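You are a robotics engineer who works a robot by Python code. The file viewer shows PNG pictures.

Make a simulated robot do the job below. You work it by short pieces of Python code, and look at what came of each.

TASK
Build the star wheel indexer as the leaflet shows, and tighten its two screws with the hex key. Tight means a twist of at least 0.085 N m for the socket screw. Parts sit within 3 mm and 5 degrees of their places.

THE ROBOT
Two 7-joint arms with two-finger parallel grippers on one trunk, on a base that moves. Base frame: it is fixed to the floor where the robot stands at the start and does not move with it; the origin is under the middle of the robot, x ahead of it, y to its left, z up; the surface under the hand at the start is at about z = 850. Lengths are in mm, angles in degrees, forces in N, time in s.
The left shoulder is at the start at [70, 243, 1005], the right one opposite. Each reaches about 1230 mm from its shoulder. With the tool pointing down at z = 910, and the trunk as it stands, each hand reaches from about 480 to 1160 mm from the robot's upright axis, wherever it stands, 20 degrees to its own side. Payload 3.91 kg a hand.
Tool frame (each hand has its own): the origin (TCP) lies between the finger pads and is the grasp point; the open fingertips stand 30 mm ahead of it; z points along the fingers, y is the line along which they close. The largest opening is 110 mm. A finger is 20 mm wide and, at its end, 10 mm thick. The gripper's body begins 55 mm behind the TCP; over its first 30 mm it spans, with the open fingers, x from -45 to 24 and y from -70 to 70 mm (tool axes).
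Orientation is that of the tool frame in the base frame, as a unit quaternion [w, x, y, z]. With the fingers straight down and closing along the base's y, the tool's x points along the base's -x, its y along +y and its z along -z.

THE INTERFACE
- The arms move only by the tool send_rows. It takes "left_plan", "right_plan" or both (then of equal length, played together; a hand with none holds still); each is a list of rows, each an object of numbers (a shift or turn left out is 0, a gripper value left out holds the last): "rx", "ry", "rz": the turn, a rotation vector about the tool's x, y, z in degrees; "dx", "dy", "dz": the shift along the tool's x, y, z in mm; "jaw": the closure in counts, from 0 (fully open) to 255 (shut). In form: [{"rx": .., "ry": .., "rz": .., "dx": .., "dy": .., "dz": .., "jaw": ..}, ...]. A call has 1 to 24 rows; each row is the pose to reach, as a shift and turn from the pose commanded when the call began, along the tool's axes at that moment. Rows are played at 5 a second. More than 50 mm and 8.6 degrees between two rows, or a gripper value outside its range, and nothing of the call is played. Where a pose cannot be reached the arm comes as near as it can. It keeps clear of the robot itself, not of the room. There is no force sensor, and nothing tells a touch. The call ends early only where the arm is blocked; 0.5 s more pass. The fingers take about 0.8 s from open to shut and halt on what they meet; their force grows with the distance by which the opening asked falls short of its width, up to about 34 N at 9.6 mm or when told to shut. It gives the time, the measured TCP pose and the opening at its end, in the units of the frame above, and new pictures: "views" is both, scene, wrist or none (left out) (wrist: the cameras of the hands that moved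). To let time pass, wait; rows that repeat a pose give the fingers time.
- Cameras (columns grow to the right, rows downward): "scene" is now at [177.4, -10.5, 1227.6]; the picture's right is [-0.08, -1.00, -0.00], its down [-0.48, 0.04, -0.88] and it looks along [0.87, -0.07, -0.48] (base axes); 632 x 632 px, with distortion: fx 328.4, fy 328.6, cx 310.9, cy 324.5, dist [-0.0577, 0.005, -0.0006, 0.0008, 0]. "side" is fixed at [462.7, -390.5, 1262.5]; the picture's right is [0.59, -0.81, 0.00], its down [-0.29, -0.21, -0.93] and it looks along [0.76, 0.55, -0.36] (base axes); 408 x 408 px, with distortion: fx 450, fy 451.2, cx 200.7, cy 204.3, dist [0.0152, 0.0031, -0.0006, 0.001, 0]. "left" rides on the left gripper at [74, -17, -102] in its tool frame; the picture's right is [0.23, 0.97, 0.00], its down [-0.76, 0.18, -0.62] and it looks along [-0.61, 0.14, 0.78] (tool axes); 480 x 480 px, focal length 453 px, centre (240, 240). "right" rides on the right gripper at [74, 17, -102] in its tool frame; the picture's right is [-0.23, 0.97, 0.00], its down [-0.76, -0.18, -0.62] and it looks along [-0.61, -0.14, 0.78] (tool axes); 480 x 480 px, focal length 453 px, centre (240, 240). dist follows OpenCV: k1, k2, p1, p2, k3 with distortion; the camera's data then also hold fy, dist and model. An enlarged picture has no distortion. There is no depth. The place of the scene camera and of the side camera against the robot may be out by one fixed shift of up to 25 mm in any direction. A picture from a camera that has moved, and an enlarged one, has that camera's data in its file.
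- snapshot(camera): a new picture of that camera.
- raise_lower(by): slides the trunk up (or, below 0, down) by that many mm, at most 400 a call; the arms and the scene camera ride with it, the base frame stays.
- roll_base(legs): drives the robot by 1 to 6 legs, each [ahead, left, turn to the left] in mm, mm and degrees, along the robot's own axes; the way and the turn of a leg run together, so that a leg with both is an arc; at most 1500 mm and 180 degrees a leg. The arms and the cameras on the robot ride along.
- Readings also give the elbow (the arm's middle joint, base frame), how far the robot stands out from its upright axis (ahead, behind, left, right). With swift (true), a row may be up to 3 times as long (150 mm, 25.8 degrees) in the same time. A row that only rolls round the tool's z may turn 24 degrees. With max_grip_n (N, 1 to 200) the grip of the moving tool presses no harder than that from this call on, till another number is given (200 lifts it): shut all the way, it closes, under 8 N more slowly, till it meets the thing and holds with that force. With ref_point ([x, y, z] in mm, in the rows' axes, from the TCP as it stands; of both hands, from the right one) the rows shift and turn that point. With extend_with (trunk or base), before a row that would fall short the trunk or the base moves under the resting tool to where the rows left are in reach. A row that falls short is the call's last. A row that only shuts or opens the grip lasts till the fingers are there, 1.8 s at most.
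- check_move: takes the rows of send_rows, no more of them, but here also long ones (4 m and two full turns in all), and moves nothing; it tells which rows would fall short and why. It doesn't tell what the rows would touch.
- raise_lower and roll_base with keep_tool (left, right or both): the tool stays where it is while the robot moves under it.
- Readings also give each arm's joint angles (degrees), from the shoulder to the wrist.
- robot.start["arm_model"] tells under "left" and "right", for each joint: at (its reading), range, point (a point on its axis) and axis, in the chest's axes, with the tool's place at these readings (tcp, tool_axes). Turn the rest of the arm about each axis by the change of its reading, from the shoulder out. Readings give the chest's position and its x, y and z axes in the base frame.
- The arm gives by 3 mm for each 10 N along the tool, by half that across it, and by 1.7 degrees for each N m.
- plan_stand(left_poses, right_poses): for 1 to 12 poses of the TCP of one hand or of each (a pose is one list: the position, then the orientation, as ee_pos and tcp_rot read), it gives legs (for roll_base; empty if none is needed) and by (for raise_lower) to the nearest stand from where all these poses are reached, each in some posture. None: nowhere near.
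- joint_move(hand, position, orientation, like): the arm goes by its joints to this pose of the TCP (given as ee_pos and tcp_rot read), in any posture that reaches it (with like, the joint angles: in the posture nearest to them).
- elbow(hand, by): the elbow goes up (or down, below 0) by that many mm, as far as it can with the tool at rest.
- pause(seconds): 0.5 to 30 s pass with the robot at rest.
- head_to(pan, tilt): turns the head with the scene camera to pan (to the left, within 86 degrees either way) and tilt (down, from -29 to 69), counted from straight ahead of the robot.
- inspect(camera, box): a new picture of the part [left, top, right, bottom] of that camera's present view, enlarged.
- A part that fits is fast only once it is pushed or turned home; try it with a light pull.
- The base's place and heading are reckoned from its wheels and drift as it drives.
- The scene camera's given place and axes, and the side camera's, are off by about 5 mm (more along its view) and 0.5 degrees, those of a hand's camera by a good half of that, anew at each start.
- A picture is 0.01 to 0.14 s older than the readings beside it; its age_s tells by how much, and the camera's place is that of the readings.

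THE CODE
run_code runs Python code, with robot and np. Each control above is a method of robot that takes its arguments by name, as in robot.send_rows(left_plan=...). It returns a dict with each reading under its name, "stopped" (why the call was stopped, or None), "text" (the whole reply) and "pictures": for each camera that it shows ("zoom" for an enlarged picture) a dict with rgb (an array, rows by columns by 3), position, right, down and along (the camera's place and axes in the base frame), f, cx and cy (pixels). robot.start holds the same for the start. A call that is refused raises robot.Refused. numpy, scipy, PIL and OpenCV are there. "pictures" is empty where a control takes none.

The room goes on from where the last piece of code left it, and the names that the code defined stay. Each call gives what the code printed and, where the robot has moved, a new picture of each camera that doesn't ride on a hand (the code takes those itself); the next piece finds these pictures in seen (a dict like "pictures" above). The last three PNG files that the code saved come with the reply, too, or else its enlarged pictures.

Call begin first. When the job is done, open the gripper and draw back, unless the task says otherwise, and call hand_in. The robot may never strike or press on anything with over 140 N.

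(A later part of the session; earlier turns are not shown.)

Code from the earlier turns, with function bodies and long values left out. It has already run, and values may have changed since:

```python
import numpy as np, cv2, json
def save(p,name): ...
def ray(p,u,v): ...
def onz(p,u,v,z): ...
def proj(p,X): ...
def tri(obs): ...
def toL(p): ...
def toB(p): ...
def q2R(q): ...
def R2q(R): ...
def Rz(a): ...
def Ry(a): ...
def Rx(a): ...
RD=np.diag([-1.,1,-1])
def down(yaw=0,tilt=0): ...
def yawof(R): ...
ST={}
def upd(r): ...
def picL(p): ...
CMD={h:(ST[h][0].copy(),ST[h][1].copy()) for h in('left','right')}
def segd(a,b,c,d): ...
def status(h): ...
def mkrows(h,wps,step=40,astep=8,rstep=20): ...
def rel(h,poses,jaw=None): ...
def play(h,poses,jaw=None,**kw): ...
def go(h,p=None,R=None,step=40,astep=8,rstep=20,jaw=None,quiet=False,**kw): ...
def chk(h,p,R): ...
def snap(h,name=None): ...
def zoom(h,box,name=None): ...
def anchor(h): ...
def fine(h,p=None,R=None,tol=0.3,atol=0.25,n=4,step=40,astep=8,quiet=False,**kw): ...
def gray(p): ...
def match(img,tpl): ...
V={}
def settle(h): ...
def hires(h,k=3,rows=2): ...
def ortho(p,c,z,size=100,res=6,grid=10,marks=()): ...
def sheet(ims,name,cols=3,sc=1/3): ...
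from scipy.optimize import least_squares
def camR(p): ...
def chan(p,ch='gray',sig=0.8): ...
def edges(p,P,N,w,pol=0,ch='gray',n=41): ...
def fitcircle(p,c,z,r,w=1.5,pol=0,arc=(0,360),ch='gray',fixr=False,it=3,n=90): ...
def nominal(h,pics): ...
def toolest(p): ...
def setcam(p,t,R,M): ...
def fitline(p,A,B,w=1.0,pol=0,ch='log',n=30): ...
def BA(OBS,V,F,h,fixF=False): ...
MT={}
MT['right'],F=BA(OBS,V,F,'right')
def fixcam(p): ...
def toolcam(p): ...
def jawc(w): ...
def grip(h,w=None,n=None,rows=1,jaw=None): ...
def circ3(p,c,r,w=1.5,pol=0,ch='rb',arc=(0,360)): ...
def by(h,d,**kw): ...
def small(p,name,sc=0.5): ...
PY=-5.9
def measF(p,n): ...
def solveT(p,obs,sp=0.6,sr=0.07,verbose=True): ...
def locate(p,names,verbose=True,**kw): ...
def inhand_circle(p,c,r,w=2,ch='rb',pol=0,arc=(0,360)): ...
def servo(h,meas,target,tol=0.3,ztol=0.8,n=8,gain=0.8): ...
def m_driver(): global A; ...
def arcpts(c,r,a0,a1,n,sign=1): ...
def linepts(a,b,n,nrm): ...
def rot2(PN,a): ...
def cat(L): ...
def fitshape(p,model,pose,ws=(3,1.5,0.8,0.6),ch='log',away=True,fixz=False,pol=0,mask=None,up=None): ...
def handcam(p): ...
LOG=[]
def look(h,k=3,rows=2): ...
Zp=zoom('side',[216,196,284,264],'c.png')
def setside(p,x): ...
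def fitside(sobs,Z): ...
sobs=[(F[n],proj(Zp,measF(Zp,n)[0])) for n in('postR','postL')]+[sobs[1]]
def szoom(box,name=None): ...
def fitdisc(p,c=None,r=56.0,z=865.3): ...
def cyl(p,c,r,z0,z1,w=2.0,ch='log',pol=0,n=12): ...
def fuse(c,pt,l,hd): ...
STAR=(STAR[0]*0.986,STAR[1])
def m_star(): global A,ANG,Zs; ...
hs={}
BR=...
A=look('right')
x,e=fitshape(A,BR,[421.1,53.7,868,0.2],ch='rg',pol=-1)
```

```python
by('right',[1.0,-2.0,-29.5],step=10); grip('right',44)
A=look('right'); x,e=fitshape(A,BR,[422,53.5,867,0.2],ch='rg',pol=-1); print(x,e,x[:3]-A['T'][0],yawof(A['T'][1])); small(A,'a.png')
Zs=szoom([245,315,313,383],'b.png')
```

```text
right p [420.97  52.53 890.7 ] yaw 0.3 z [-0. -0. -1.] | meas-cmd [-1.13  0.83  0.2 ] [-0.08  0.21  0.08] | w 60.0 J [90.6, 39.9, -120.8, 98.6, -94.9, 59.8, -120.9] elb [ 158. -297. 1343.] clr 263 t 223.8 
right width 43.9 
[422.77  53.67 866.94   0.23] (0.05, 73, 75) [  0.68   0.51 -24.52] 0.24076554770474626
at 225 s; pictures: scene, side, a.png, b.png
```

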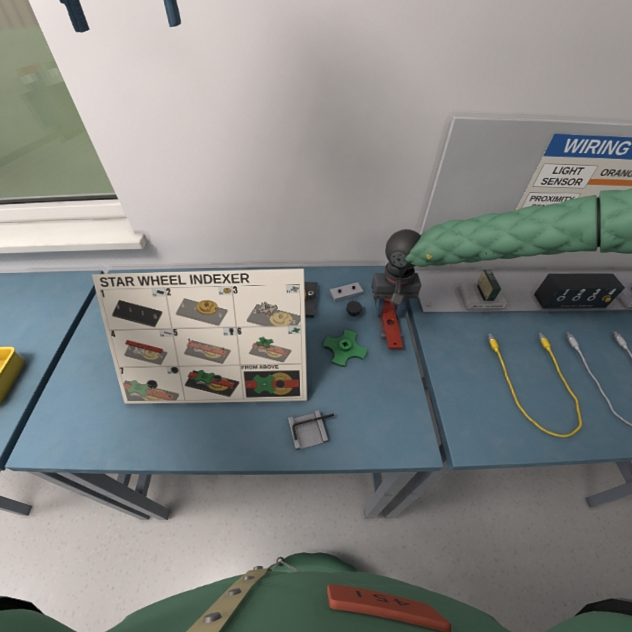

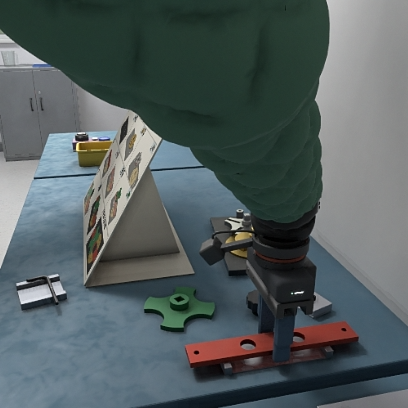

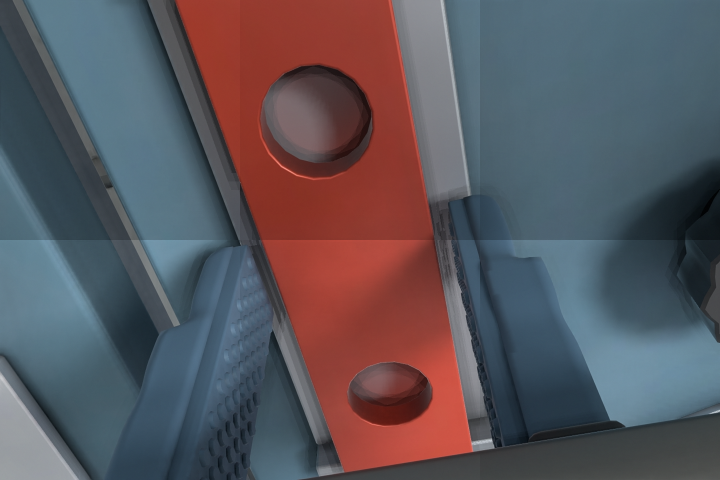

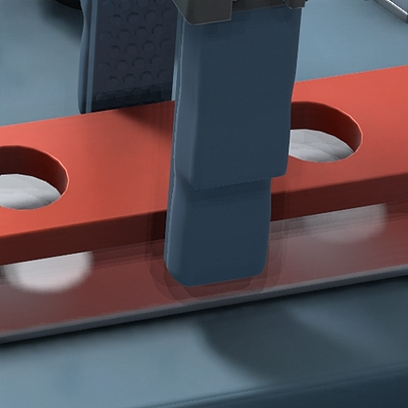

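```python
def draw(p,polys,sc=1,crop=None):
    im=cv2.resize(p['rgb'],None,fx=sc,fy=sc,interpolation=cv2.INTER_CUBIC)
    for P,col in polys:
        uv=proj(p,np.array(P,float))*sc-0.5
        cv2.polylines(im,[np.round(uv*16).astype(np.int32)],False,col,1,cv2.LINE_AA,4)
    return im if crop is None else im[crop[1]:crop[3],crop[0]:crop[2]]
def fingers(T,w,zt=30):
    t,R=T; out=[]
    for s in(1,-1):
        P=np.array([[10,w/2,-10],[10,w/2,zt],[10,w/2+10,zt],[-10,w/2+10,zt],[-10,w/2,zt],[10,w/2,zt],[-10,w/2,zt],[-10,w/2,-10]])*[1,s,1]
        out.append((P@R.T+t,(255,255,0)))
    return out
def box(x,L,W,dz=0): return (np.array([[L,W,dz],[-L,W,dz],[-L,-W,dz],[L,-W,dz],[L,W,dz]])@Rz(x[3]).T+x[:3],(0,255,255))
def ring(c,r,col=(0,255,0)):
    a=np.linspace(0,2*np.pi,60); return (np.array(c)+r*np.stack([np.cos(a),np.sin(a),0*a],1),col)
pl=fingers(A['T'],44)+[box(x,115.5,18),box(x,115.5,18,-8),ring(x[:3]+[34.75,0,0],10.45),ring(x[:3]-[34.75,0,0],10.45)]
save(draw(Zs,pl,2),'b.png'); save(draw(A,fingers(A['T'],44),1,(300,300,1150,960)),'a.png')
```

```text
at 225 s; pictures: b.png, a.png
```

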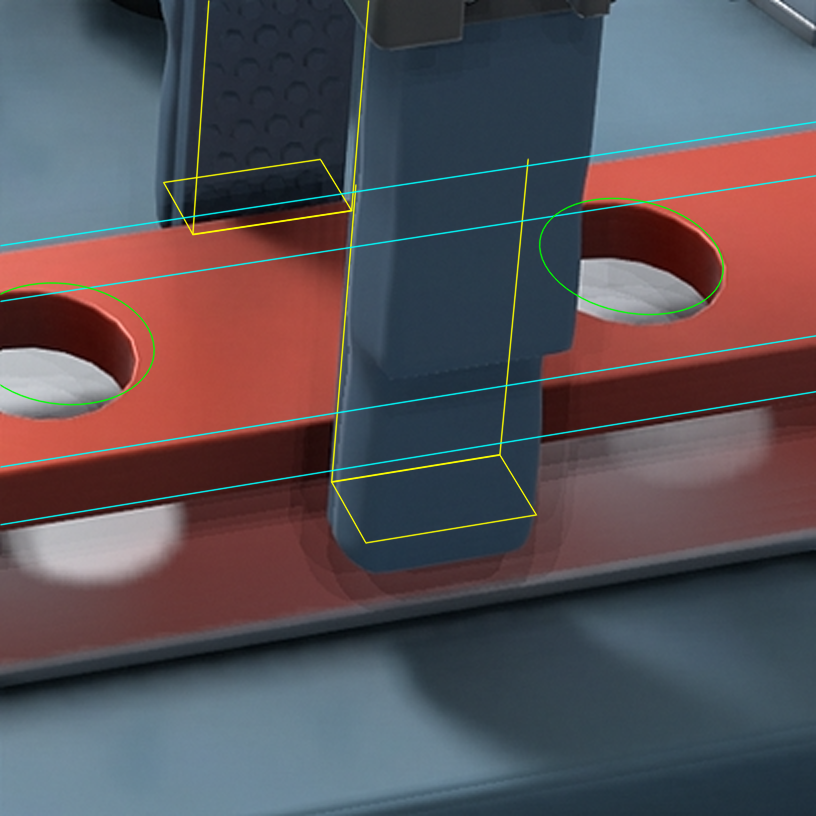

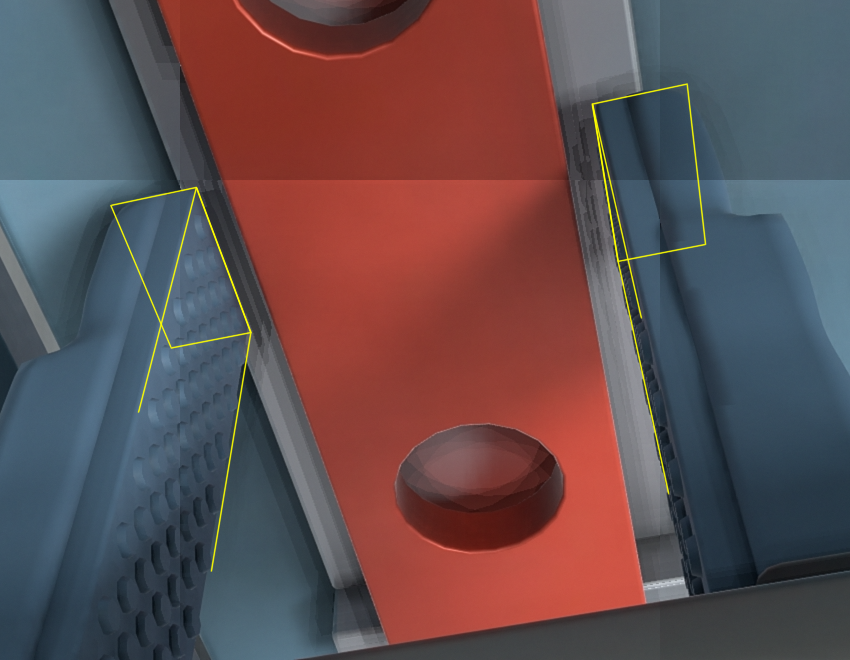

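```python
print({k:v for k,v in Zs.items() if k not in('rgb',) and not k.startswith('_')})
Z2=szoom([180,300,370,408])
print({k:v for k,v in Z2.items() if k not in('rgb',) and not k.startswith('_')})
save(draw(Z2,pl+[ring(x[:3]+[104.3,0,0],3.6),ring(x[:3]-[104.3,0,0],3.6)],3,(0,400,1224,950)),'a.png')
```

```text
{'position': array([ 209.32, -415.97, 1271.17]), 'right': array([ 0.97, -0.22,  0.  ]), 'down': array([-0.08, -0.37, -0.93]), 'along': array([ 0.21,  0.9 , -0.37]), 'f': 2704.0, 'cx': -265.2, 'cy': -661.5, 'age_s': 0.084}
{'position': array([ 209.32, -415.97, 1271.17]), 'right': array([ 0.97, -0.22,  0.  ]), 'down': array([-0.08, -0.37, -0.93]), 'along': array([ 0.21,  0.9 , -0.37]), 'f': 969.5, 'cx': 44.6, 'cy': -41.1, 'age_s': 0.084}
at 225 s; pictures: a.png
```

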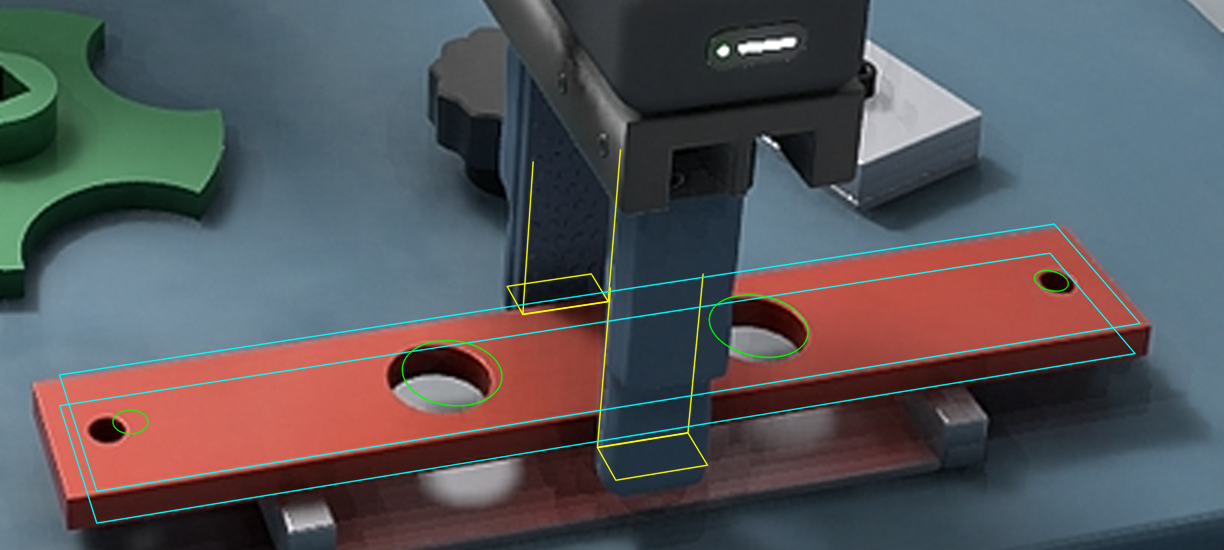

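```python
# observations as ideal normalized coords, independent of the zoom window
def nrm(Z,uv): return (np.array(uv,float)-[Z['cx'],Z['cy']])/Z['f']
SOBS=[(X,nrm(Zp,uv),0.15) for X,uv in sobs]
bx=np.array([421.6,53.7,867.5]); 
for dx,uv in ((-104.3,(107,429)),(-34.75,(440,377)),(34.75,(758,329)),(104.3,(1055,282))):
    SOBS.append((bx+Rz(0.24)@[dx,0,0],nrm(Z2,((uv[0]+.5)/3,(uv[1]+400.5)/3)),0.7))
def fitside2():
    Z={'f':1,'cx':0,'cy':0}
    f=lambda x:np.concatenate([x[:3]/30,x[3:]/1.0]+[(proj(setside(Z,x),X)-uv)*750/s for X,uv,s in SOBS])
    s=least_squares(f,np.zeros(6)); print(s.x,f(s.x)[6:]); return s.x
SX=fitside2(); setside(Zs,SX); setside(Z2,SX)
save(draw(Zs,pl,2,(0,100,816,650)),'b.png')
```

```text
[15.48 -2.35 -4.52 -0.18 -0.01 -0.07] [ 0.04  0.23  0.02  2.09 -0.05 -2.53  0.74 -0.03  0.02  0.36 -1.08  0.18  0.24  0.45]
at 225 s; pictures: b.png
```

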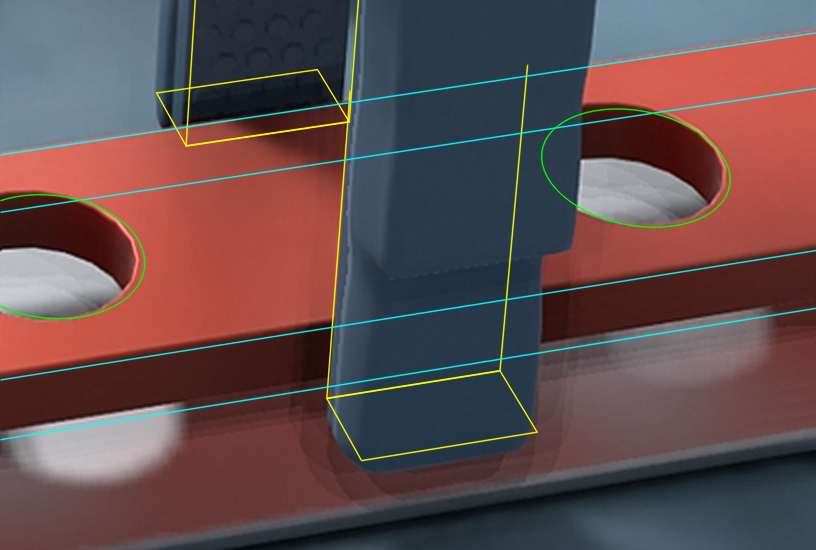

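```python
TIP=33.5
by('right',[0.3,0.3,1.5])
grip('right',34,n=12,rows=2); grip('right',0,n=200,rows=3)
by('right',[0,0,12],step=6)
by('right',[0,0,70],step=20)
A=look('right'); HB,e=fitshape(handcam(A),BR,[0,0,-25.5,0],ch='rg',pol=-1); print(HB,e)
small(A,'a.png'); Zs=szoom([180,230,380,400],'b.png')
```

```text
right p [422.09  53.39 891.4 ] yaw 0.3 z [-0. -0. -1.] | meas-cmd [-0.31  1.39 -0.6 ] [-0.08  0.21  0.08] | w 43.9 J [90.7, 39.9, -120.7, 98.6, -94.8, 59.9, -120.9] elb [ 158. -297. 1343.] clr 262 t 225.3 
right width 35.8 
right width 35.3 
right p [422.34  52.8  904.3 ] yaw 0.4 z [ 0. -0. -1.] | meas-cmd [-0.06  0.8   0.3 ] [-0.11 -0.04  0.19] | w 35.3 J [92.8, 40.2, -121.6, 99.7, -93.7, 60.1, -120.7] elb [ 153. -299. 1350.] clr 261 t 228.9 
right p [422.01  52.12 973.  ] yaw 0.4 z [ 0. -0. -1.] | meas-cmd [-0.39  0.12 -1.  ] [-0.11 -0.04  0.19] | w 35.3 J [97.4, 42.2, -119.8, 102.9, -90.6, 64.3, -121.3] elb [ 143. -316. 1389.] clr 264 t 230.3 
[  0.23  -0.06 -25.4    0.09] (0.04, 74, 76)
at 231 s; pictures: scene, side, a.png, b.png
```

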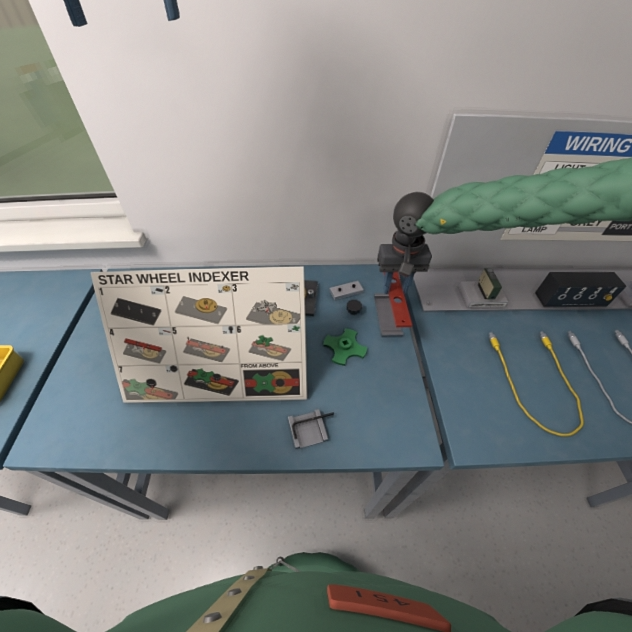

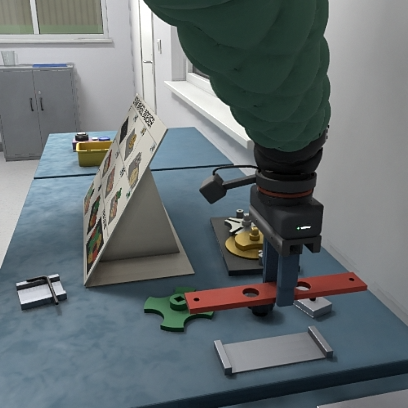

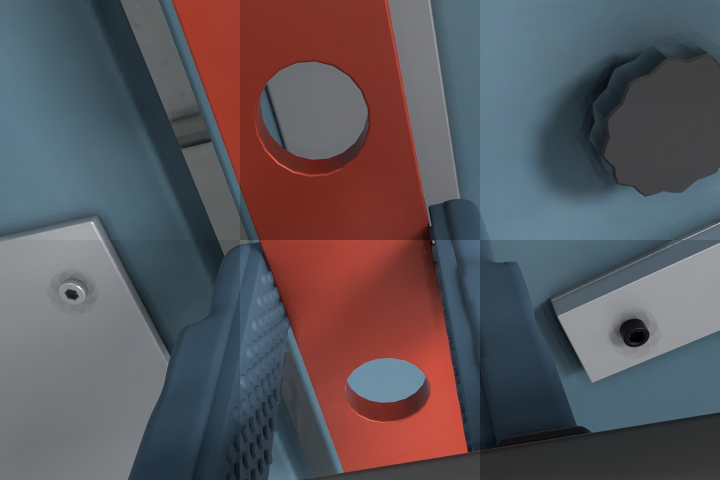

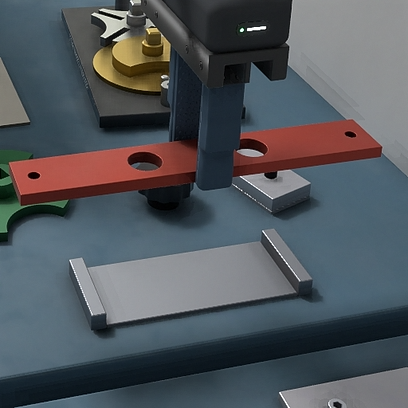

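```python
STAR=(STAR[0]*0.997/0.986,STAR[1])
PC=0.5*(F['postR']+F['postL'])
go('right',[470,120,1000],down(-50,0),step=30,quiet=True)
go('right',[490,200,1000],down(PY-90.1,0),step=30,quiet=True)
go('right',[PC[0],PC[1],1000],step=30,quiet=True)
go('right',[PC[0],PC[1],945],step=15)
def notbridge(c):
    def m(P):
        o=A['position']; Q=o+(P-o)*((c[2]-4-o[2])/(P[:,2]-o[2]))[:,None]
        return np.abs(((Q-c[:3])@Rz(PY))[:,0])>21
    return m
def m_bridge():
    global A,ANG
    A=look('right'); H,e=fitshape(handcam(A),BR,HB,ws=(1.5,0.8,0.6),ch='rg',pol=-1); t,R=A['T']; c=t+R@RD@H[:3]
    s,e2=fitshape(A,STAR,[*F['pinL'][:2],875,PY],ws=(2.5,1.5,0.8,0.6),mask=notbridge(c))
    ANG=H[3]+yawof(R)+90
    print('   inhand',H,e,'star',s,e2,'by reading',c,'ang %.2f'%ANG)
    return c+np.array([*F['pinL'][:2],875.0])-s[:3]
print(m_bridge(),PC); small(A,'a.png'); Zs=szoom([205,180,305,280],'b.png')
```

```text
right p [494.89 370.42 944.9 ] yaw -95.8 z [-0. -0. -1.] | meas-cmd [-0.8   1.55 -0.1 ] [-0.1   0.05  0.21] | w 35.3 J [90.2, 10.0, -114.5, 78.0, -84.9, 65.9, -17.8] elb [ 265.  -35. 1344.] clr 150 t 237.3 
   inhand [  0.26  -0.12 -25.44   0.06] (0.048, 71, 76) star [498.33 402.01 875.67  -5.73] (0.052, 43, 46) by reading [494.96 369.68 919.4 ] ang -5.71
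[495.9  371.11 918.73] [495.69 368.87 879.43]
at 238 s; pictures: scene, side, a.png, b.png
```

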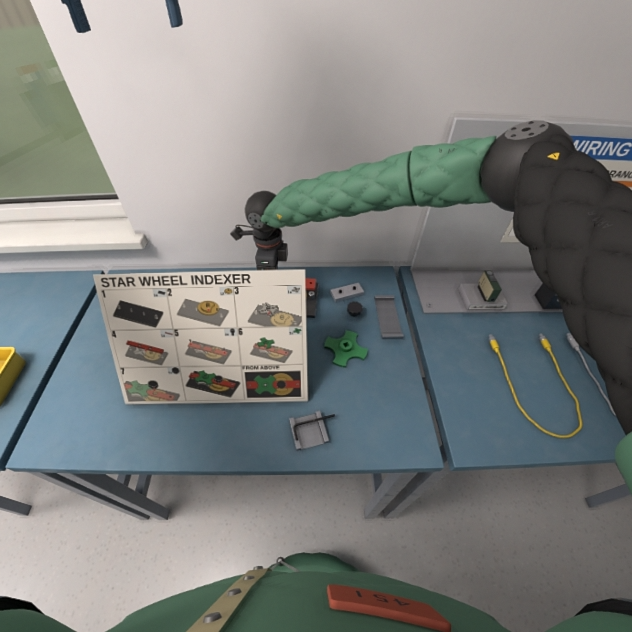

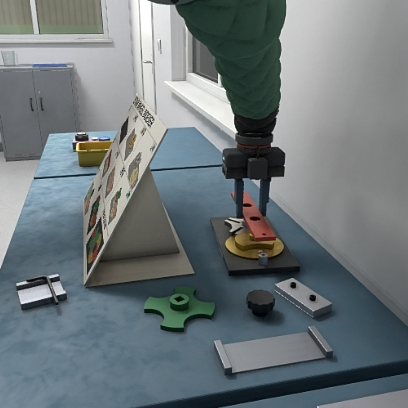

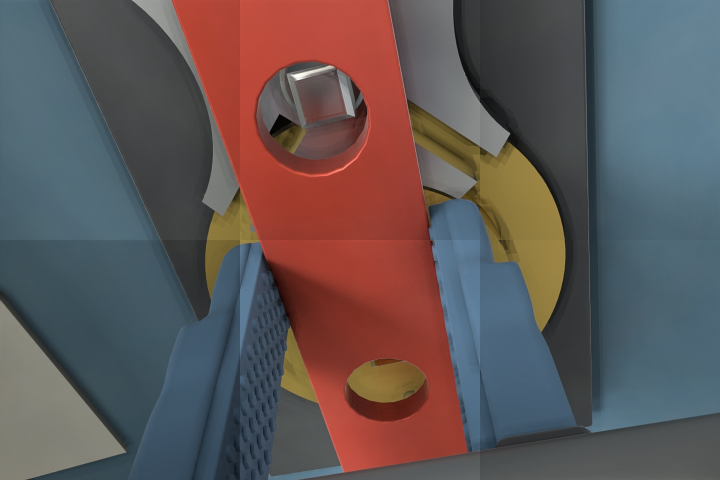

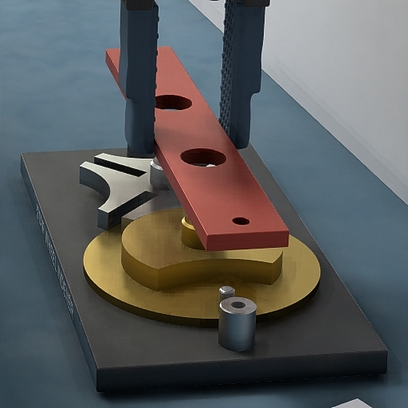

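```python
go('right',None,Rz(-0.15)@CMD['right'][1],quiet=True)
servo('right',m_bridge,[PC[0],PC[1],910],tol=0.7,n=4)
servo('right',m_bridge,[PC[0],PC[1],898.5],tol=0.35,n=6)
small(A,'a.png'); Zs=szoom([218,200,286,268],'b.png')
```

```text
inhand [  0.26  -0.12 -25.43   0.06] (0.046, 73, 76) star [498.6  401.94 875.46  -5.76] (0.067, 46, 46) by reading [495.35 369.46 918.97] ang -6.25
0 at [496.02 370.95 918.52] err [-0.33 -2.09 -8.52] cmd [495.69 368.87 945.  ]
   inhand [  0.26  -0.12 -25.44   0.06] (0.05, 70, 76) star [498.37 402.05 876.1   -5.72] (0.036, 57, 57) by reading [494.24 367.39 911.45] ang -6.21
1 at [495.14 368.77 910.35] err [ 0.56  0.09 -0.35] cmd [495.37 366.78 936.48]
   inhand [  0.26  -0.12 -25.41   0.06] (0.048, 71, 76) star [498.32 402.09 876.12  -5.75] (0.04, 57, 57) by reading [494.24 367.4  911.43] ang -6.22
0 at [495.18 368.74 910.3 ] err [  0.51   0.13 -11.8 ] cmd [495.37 366.78 936.48]
   inhand [  0.29  -0.15 -25.54   0.11] (0.067, 74, 76) star [498.83 402.67 874.91  -5.8 ] (0.045, 56, 57) by reading [494.94 367.86 898.05] ang -6.19
1 at [495.38 368.63 898.13] err [0.32 0.24 0.37] cmd [495.88 366.91 924.68]
   inhand [  0.3   -0.15 -25.55   0.09] (0.072, 73, 76) star [498.8  402.66 874.93  -5.8 ] (0.046, 56, 57) by reading [494.9  367.83 898.09] ang -6.20
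2 at [495.37 368.6  898.16] err [0.32 0.27 0.34] cmd [496.13 367.1  924.68]
   inhand [  0.25  -0.12 -25.48   0.11] (0.061, 72, 76) star [498.63 402.06 875.9   -5.78] (0.054, 57, 57) by reading [495.96 368.15 899.83] ang -6.17
3 at [496.59 369.52 898.93] err [-0.9  -0.66 -0.43] cmd [496.39 367.31 924.68]
   inhand [  0.26  -0.14 -25.5    0.11] (0.067, 71, 76) star [498.98 402.23 875.92  -5.79] (0.05, 57, 57) by reading [495.52 368.29 899.63] ang -6.18
4 at [495.81 369.49 898.71] err [-0.11 -0.63 -0.21] cmd [495.67 366.79 924.68]
   inhand [  0.29  -0.14 -25.52   0.1 ] (0.066, 71, 76) star [499.21 401.69 874.61  -5.85] (0.05, 57, 57) by reading [495.   366.73 898.92] ang -6.24
5 at [495.05 368.48 899.3 ] err [ 0.64  0.39 -0.8 ] cmd [495.57 366.28 924.68]
   inhand [  0.28  -0.14 -25.53   0.11] (0.068, 73, 76) star [498.81 402.25 875.77  -5.82] (0.047, 56, 57) by reading [495.05 367.09 899.2 ] ang -6.21
at 246 s; pictures: scene, side, a.png, b.png
```

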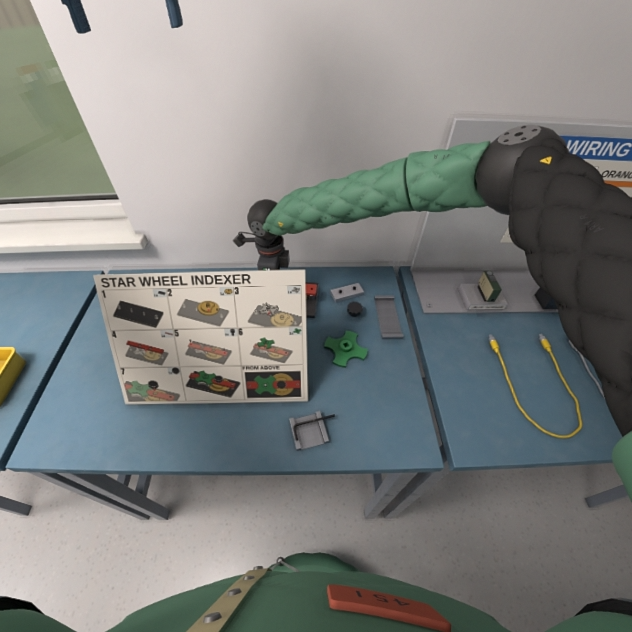

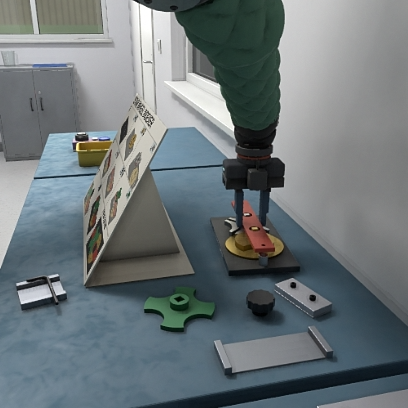

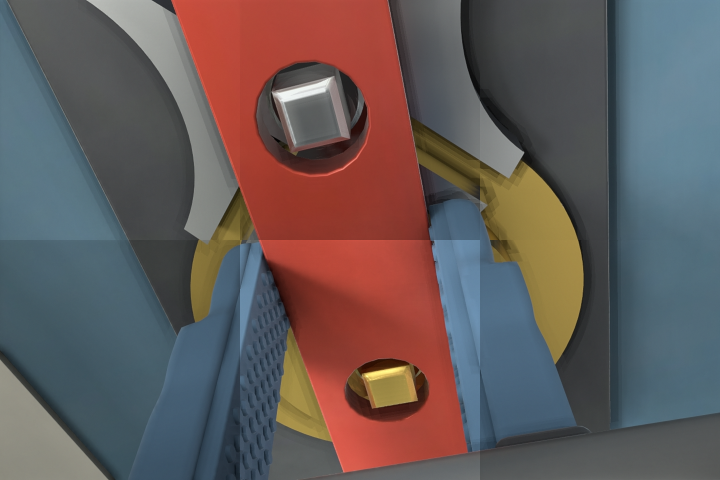

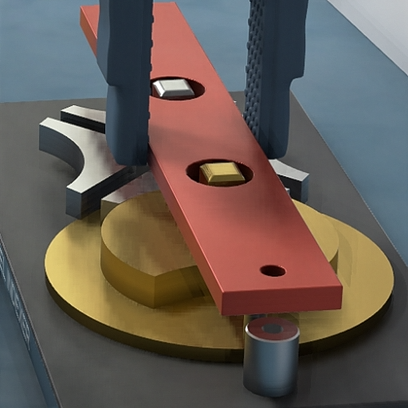

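```python
go('right',None,Rz(0.22)@CMD['right'][1],quiet=True)
c=m_bridge(); print(c); z0=c[2]
for d in (3,3,2.5,2.5,1.5,1.5):
    by('right',[0,0,-d],step=2,quiet=True); z0-=d; c=m_bridge(); print(c,'lag',round(c[2]-z0,2))
    if c[2]-z0>2.2: break
small(A,'a.png'); Zs=szoom([222,212,290,280],'b.png')
```

```text
inhand [  0.29  -0.15 -25.55   0.11] (0.064, 72, 76) star [498.79 402.23 875.73  -5.83] (0.056, 56, 57) by reading [495.05 367.08 899.23] ang -6.21
[495.52 368.27 898.5 ]
   inhand [  0.26  -0.14 -25.48   0.11] (0.068, 70, 76) star [498.17 401.4  876.08  -5.73] (0.045, 55, 58) by reading [495.18 366.86 896.4 ] ang -5.78
[496.28 368.89 895.32] lag -0.18
   inhand [  0.51  -0.17 -25.67   0.13] (0.068, 61, 76) star [498.96 401.68 876.58  -5.77] (0.046, 58, 60) by reading [495.41 366.77 893.52] ang -5.74
[495.71 368.52 891.94] lag -0.56
   inhand [  1.36  -0.45 -26.76   0.14] (0.097, 52, 76) star [498.83 401.73 875.16  -5.77] (0.04, 57, 60) by reading [495.12 365.96 889.1 ] ang -5.79
[495.55 367.66 888.94] lag -1.06
   inhand [  0.17  -0.09 -25.18   0.17] (0.076, 69, 76) star [498.52 402.47 875.58  -5.75] (0.044, 57, 61) by reading [495.72 367.67 888.48] ang -5.75
[496.46 368.63 887.89] lag 0.4
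   inhand [  0.16  -0.07 -25.16   0.16] (0.08, 73, 76) star [498.76 401.64 875.61  -5.66] (0.047, 59, 62) by reading [495.36 366.82 887.64] ang -5.70
[495.86 368.62 887.03] lag 1.03
   inhand [  0.16  -0.09 -25.15   0.15] (0.072, 72, 76) star [498.78 401.66 875.55  -5.66] (0.044, 61, 62) by reading [495.38 366.85 887.6 ] ang -5.71
[495.87 368.62 887.05] lag 2.55
at 254 s; pictures: scene, side, a.png, b.png
```

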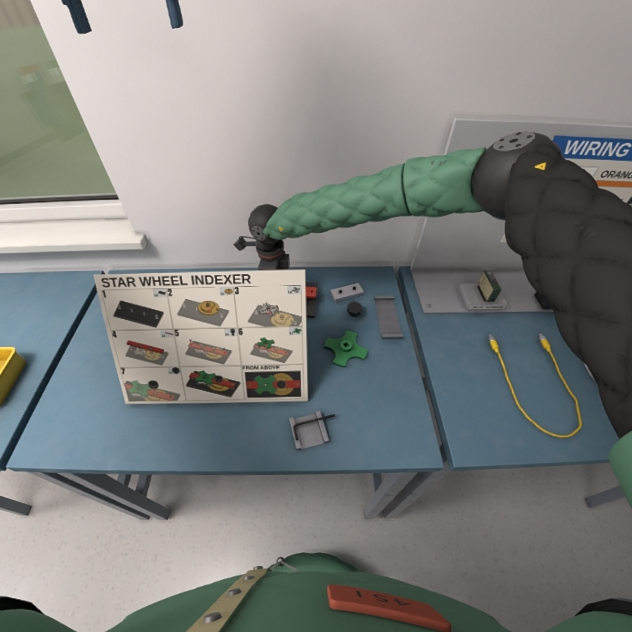

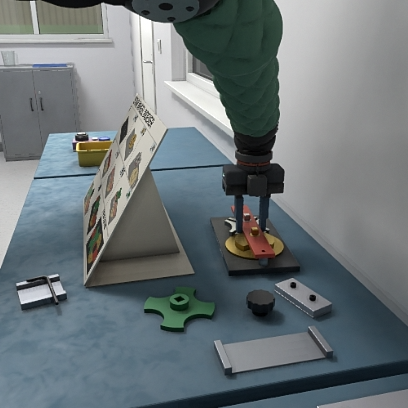

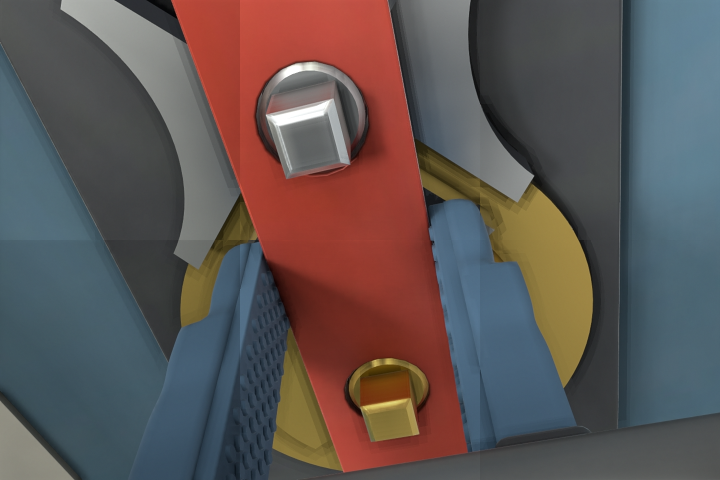

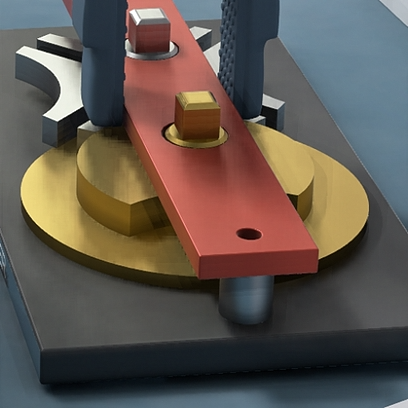

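```python
by('right',[0,0,2],step=2,quiet=True); grip('right',48,n=20,rows=3)
by('right',[0,0,70],step=15,quiet=True); grip('right',80)
def over(h,X,yaw,tilt,dist):
    R=down(yaw,tilt); return np.array([X[0],X[1],X[2]+dist])-R@MT[h][0],R
def zat(h,X,half=40):
    """6x zoom round a world point"""
    settle(h); p=fixcam(snap(h)); u,v=proj(p,X); u=int(np.clip(u,half,480-half)); v=int(np.clip(v,half,480-half))
    return fixcam(zoom(h,[u-half,v-half,u+half,v+half]))
HZ={}
for n in('postL','postR'):
    X=np.r_[F[n][:2],887.2]
    go('right',*over('right',X,PY,22,190)); HZ[n]=zat('right',X); V['h'+n]=look('right')
sheet([HZ['postL'],HZ['postR']],'a.png',2,1)
```

```text
right width 47.3 
right width 79.2 
right p [536.77 452.73 953.4 ] yaw -5.9 z [-0.38  0.04 -0.93] | meas-cmd [0.38 1.25 0.22] [0.22 0.22 0.03] | w 79.2 J [80.5, -3.4, -101.0, 46.4, -71.8, 88.2, -126.7] elb [ 258.   92. 1262.] clr 140 t 260.5 
right p [514.66 244.24 954.3 ] yaw -5.9 z [-0.37  0.04 -0.93] | meas-cmd [-0.25  0.8   1.12] [ 0.18 -0.03  0.03] | w 79.2 J [83.4, 18.4, -103.9, 69.4, -72.3, 84.9, -126.6] elb [ 242. -115. 1288.] clr 243 t 263.1
at 264 s; pictures: scene, side, a.png
```

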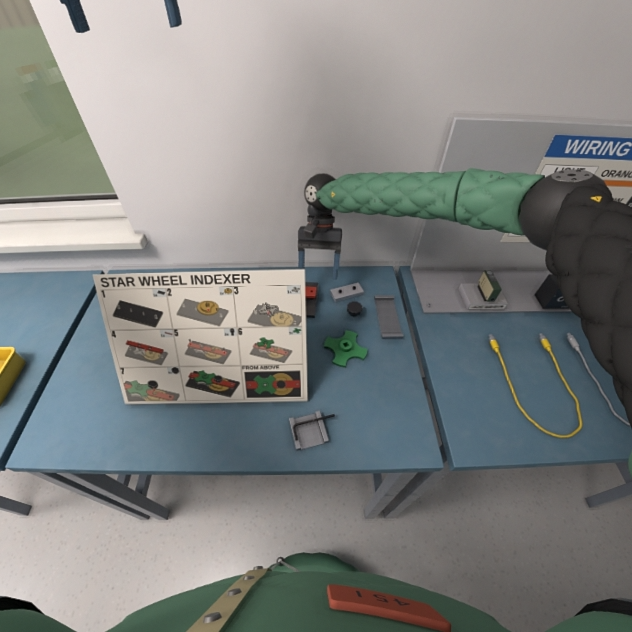

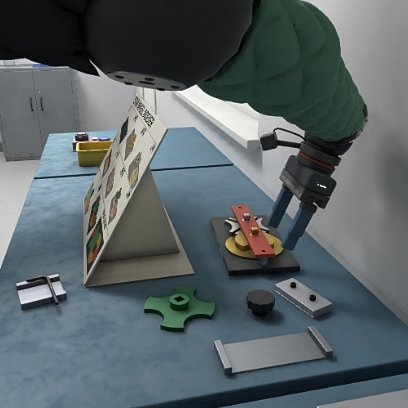

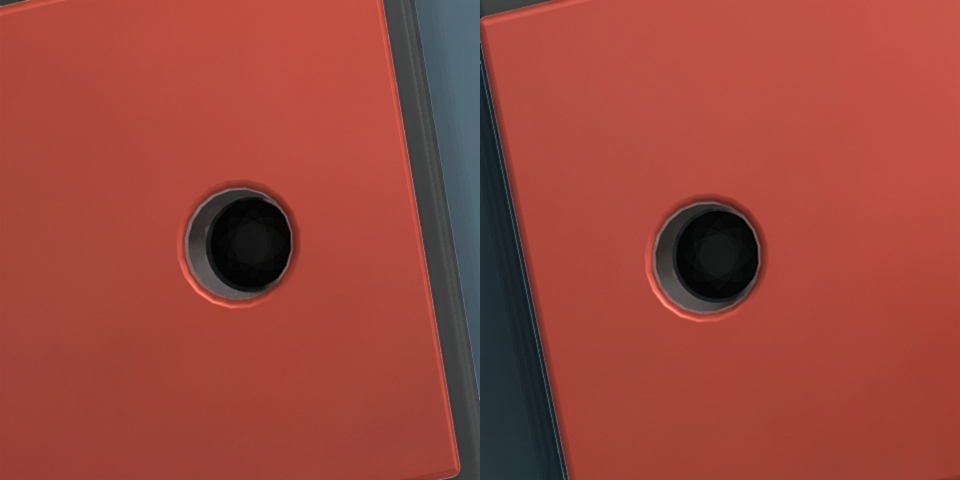

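```python
SA=tri([(V['s0'],2*518,2*275),(V['c1'],2*36,2*315)]); SB=tri([(V['s0'],2*427,2*322),(V['b1'],2*(1280-720),2*370)]); print(SA,SB)
go('right',[515,200,985],quiet=True)
Xs=0.5*(SA[0]+SB[0])
go('right',*over('right',Xs,0,22,200)); V['k1']=look('right'); Za=zat('right',SA[0]); Zb=zat('right',SB[0])
sheet([Za,Zb],'a.png',2,1)
Zs=szoom([270,265,338,333],'b.png')
```

```text
(array([507.61, 180.59, 865.15]), [0.15, 0.15]) (array([520.19, 139.32, 867.66]), [0.1, 0.1])
right p [544.89 143.07 941.3 ] yaw 0.2 z [-0.37 -0.   -0.93] | meas-cmd [-1.01  1.33 -1.09] [-0.   -0.08  0.24] | w 79.2 J [82.8, 23.1, -104.1, 66.0, -74.9, 87.7, -139.7] elb [ 233. -154. 1285.] clr 307 t 266.4
at 268 s; pictures: scene, side, a.png, b.png
```

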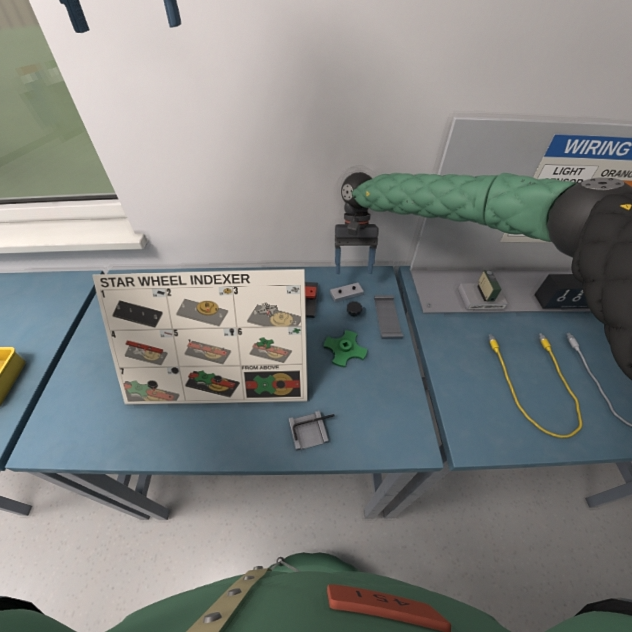

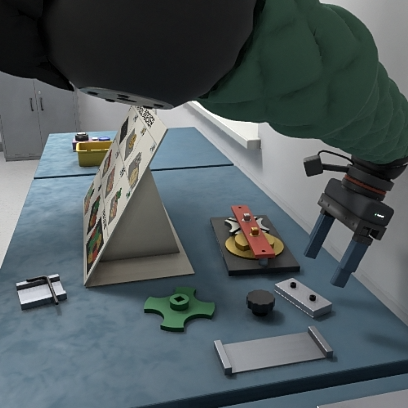

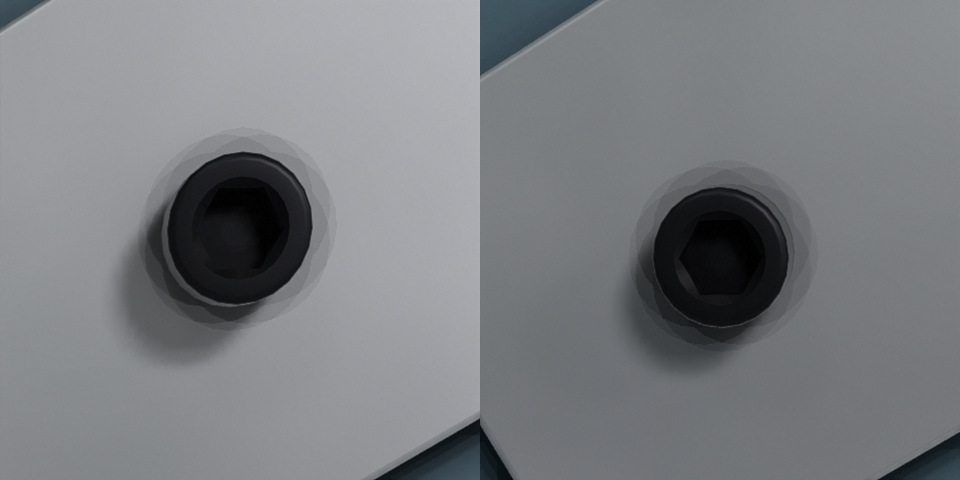

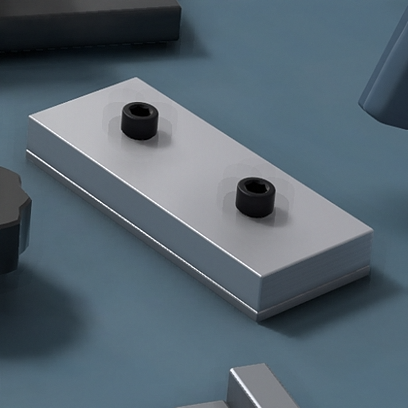

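```python
go('right',[508,180,950],down(0,0),step=20)
for Z,S in((Za,SA),(Zb,SB)):
    print(fitcircle(Z,S[0],869,5,2,+1,ch='log'))
a=fitcircle(Za,SA[0],869,5,2,+1,ch='log')[0]; b=fitcircle(Zb,SB[0],869,5,2,+1,ch='log')[0]
print(tri([(Za,*proj(Za,a)),(Zs,140,110)]),tri([(Zb,*proj(Zb,b)),(Zs,256,186)]))
grip('right',24)
go('right',[508.3,180.5,920],step=10)
def zz(h,X,half=40):
    p=fixcam(snap(h)); u,v=proj(p,X); u=int(np.clip(u,half,480-half)); v=int(np.clip(v,half,480-half))
    q=fixcam(zoom(h,[u-half,v-half,u+half,v+half])); LOG.append(q); return q
settle('right'); Z=zz('right',a,60); save(Z,'a.png'); print(Z['T'][0])
Zs=szoom([270,245,338,313],'b.png')
```

```text
right p [506.82 182.03 949.8 ] yaw 0.2 z [ 0.  0. -1.] | meas-cmd [-1.18  2.03 -0.2 ] [ 0.15 -0.07  0.17] | w 79.2 J [86.4, 28.2, -107.7, 86.1, -92.6, 69.9, -121.7] elb [ 214. -200. 1319.] clr 227 t 269.0 
(array([506.9 , 180.22, 869.  ]), 4.77, 0.01)
(array([520.88, 139.11, 869.  ]), 4.75, 0.01)
(array([506.48, 180.46, 868.86]), [0.47, 0.47]) (array([520.57, 139.25, 868.89]), [0.34, 0.34])
right width 25.2 
right p [507.71 181.48 919.1 ] yaw 0.0 z [-0. -0. -1.] | meas-cmd [-0.59  0.98 -0.9 ] [-0.19  0.17  0.03] | w 25.2 J [84.6, 27.4, -108.2, 84.5, -93.5, 68.9, -122.1] elb [ 214. -192. 1299.] clr 225 t 272.6 
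[507.66 182.09 920.13]
at 273 s; pictures: scene, side, a.png, b.png
```

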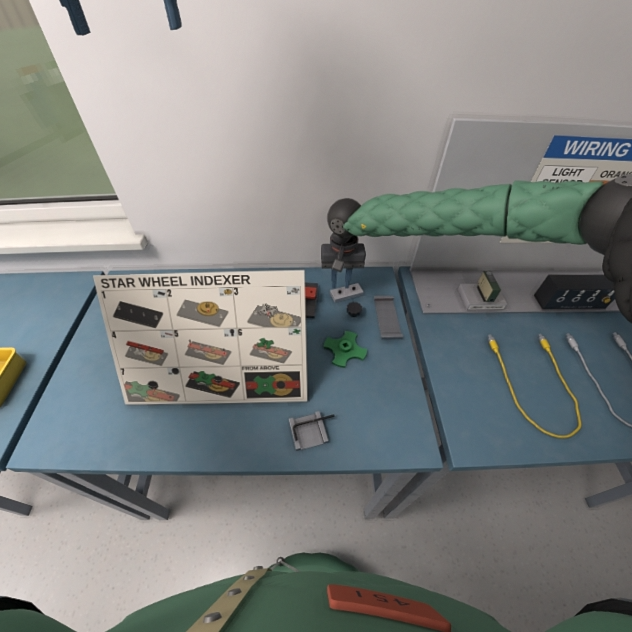

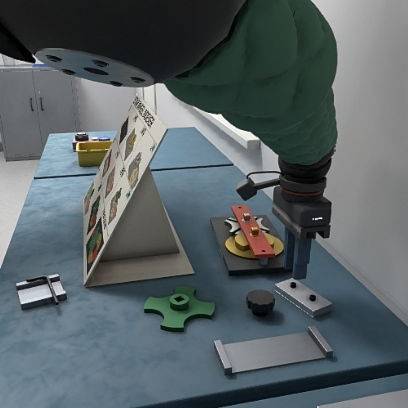

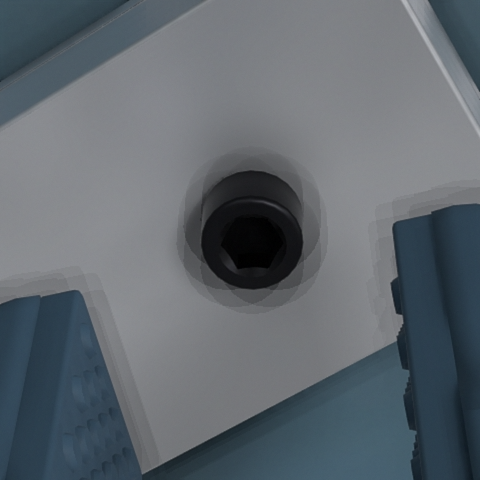

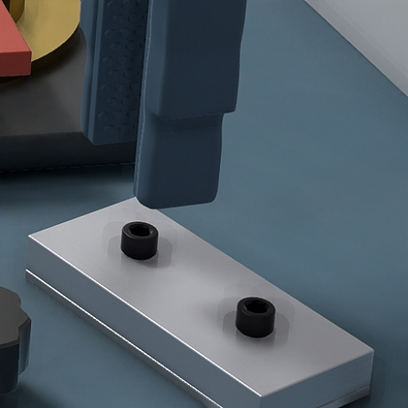

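```python
S1=np.array([506.7,180.3,868.9]); S2=np.array([520.7,139.2,868.9])
def faraz(p,c): d=np.array(c[:2])-p['position'][:2]; return np.degrees(np.arctan2(d[1],d[0]))
def head(p,c,r=4.77,w=2.0,half=95):
    a=faraz(p,c); cc,_,e=fitcircle(p,c,c[2],r,w,+1,(a-half,a+half),'log',fixr=True,it=4,n=60); return cc,e
def m_tcp_screw(S):
    global Z
    settle('right'); Z=zz('right',S,60); c,e=head(Z,S); t=Z['T'][0]
    print('   head',c,e,'tcp',t); return t+(S-c)
servo('right',lambda:m_tcp_screw(S1),[S1[0],S1[1],905],tol=0.6,n=4)
servo('right',lambda:m_tcp_screw(S1),[S1[0],S1[1],899],tol=0.4,ztol=0.6,n=5)
save(Z,'a.png'); Zs=szoom([270,255,338,323]); save(draw(Zs,fingers(Z['T'],25,TIP)+[ring(S1,4.77),ring(S1-[0,0,6],4.77)],2,(50,100,600,500)),'b.png')
```

```text
head [507.19 181.03 868.9 ] 0.031 tcp [507.73 182.01 920.13]
0 at [507.23 181.28 920.13] err [ -0.53  -0.98 -15.13] cmd [508.3 180.5 920. ]
   head [507.11 180.29 868.9 ] 0.021 tcp [507.54 180.15 906.25]
1 at [507.13 180.16 906.25] err [-0.43  0.14 -1.25] cmd [507.77 179.52 904.87]
   head [506.05 179.95 868.9 ] 0.03 tcp [506.06 179.57 904.15]
2 at [506.7  179.92 904.15] err [-0.    0.38  0.85] cmd [507.42 179.63 903.87]
   head [506.03 180.54 868.9 ] 0.036 tcp [505.59 180.03 904.06]
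3 at [506.26 179.78 904.06] err [0.44 0.52 0.94] cmd [507.42 179.93 904.54]
   head [507.01 180.89 868.9 ] 0.031 tcp [507.39 181.28 904.89]
   head [506.96 180.89 868.9 ] 0.026 tcp [507.39 181.28 904.89]
0 at [507.13 180.69 904.89] err [-0.43 -0.39 -5.89] cmd [507.77 180.35 905.3 ]
   head [507.17 180.78 868.9 ] 0.027 tcp [506.74 181.07 900.54]
1 at [506.26 180.58 900.54] err [ 0.44 -0.28 -1.54] cmd [507.34 179.96 899.4 ]
   head [506.09 180.69 868.9 ] 0.023 tcp [506.78 180.85 899.16]
2 at [507.39 180.46 899.16] err [-0.69 -0.16 -0.16] cmd [507.69 179.73 898.17]
   head [506.93 180.65 868.9 ] 0.03 tcp [507.29 180.56 898.88]
3 at [507.06 180.21 898.88] err [-0.36  0.09  0.12] cmd [507.14 179.6  898.17]
at 281 s; pictures: scene, side, a.png, b.png
```

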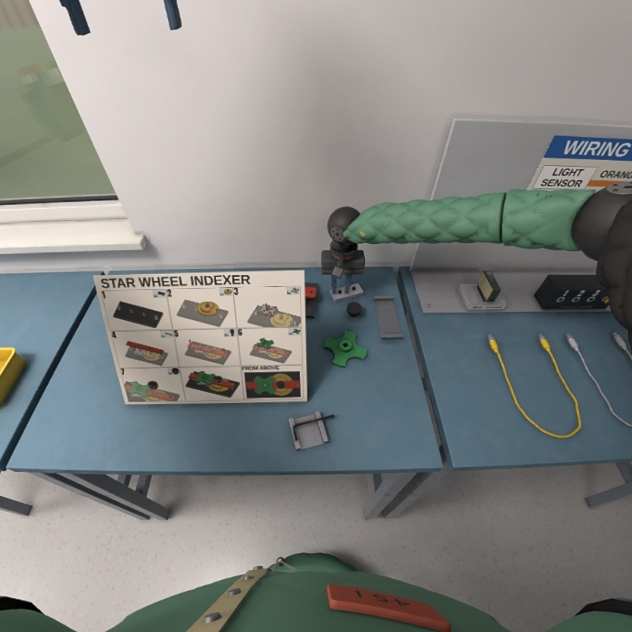

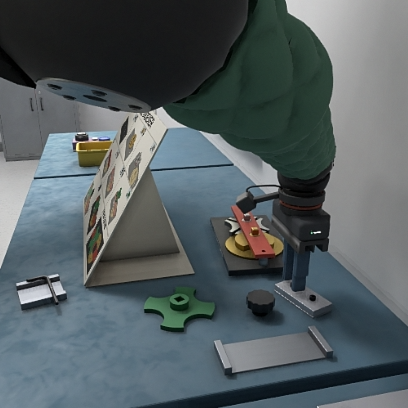

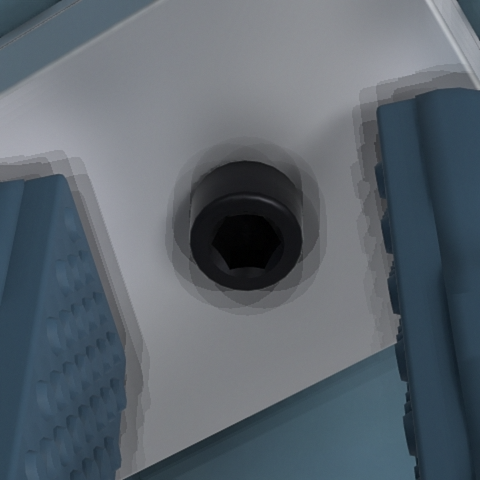

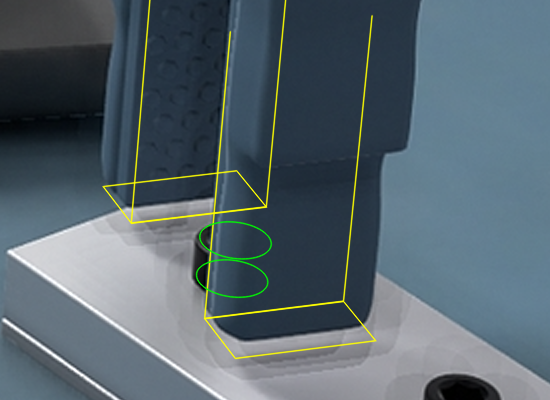

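```python
bx_=[270,255,338,323]
T0_=gray(Zs)[100:215,135:215].copy()
def sidetrack(T,box,org):
    Z=szoom(box); x,y,s=match(gray(Z),T); return np.array([x-org[0],y-org[1],s])
for i in range(7):
    by('right',[0,0,-1],quiet=True); settle('right'); d=sidetrack(T0_,bx_,(135,100)); print(CMD['right'][0],ST['right'][0],'side px',d,'-> mm down %.2f'%(d[1]/3.1))
    if (i+1)-d[1]/3.1>2.0: break
Z=zz('right',S1,60); save(Z,'a.png'); Zs=szoom(bx_,'b.png')
```

```text
[507.14 179.6  897.17] [506.62 181.05 898.6 ] side px [-3.29  5.2   0.97] -> mm down 1.68
[507.14 179.6  896.17] [505.62 180.97 896.9 ] side px [-2.22  7.93  0.98] -> mm down 2.56
[507.14 179.6  895.17] [506.01 180.38 896.6 ] side px [-1.03 12.09  0.98] -> mm down 3.90
[507.14 179.6  894.17] [505.85 180.1  894.4 ] side px [-0.94 17.13  0.96] -> mm down 5.53
[507.14 179.6  893.17] [506.05 179.88 893.9 ] side px [-0.   18.92  0.96] -> mm down 6.10
[507.14 179.6  892.17] [505.69 179.83 893.8 ] side px [-1.28 19.04  0.94] -> mm down 6.14
[507.14 179.6  891.17] [505.77 179.89 893.8 ] side px [-1.08 19.18  0.94] -> mm down 6.19
at 288 s; pictures: scene, side, a.png, b.png
```

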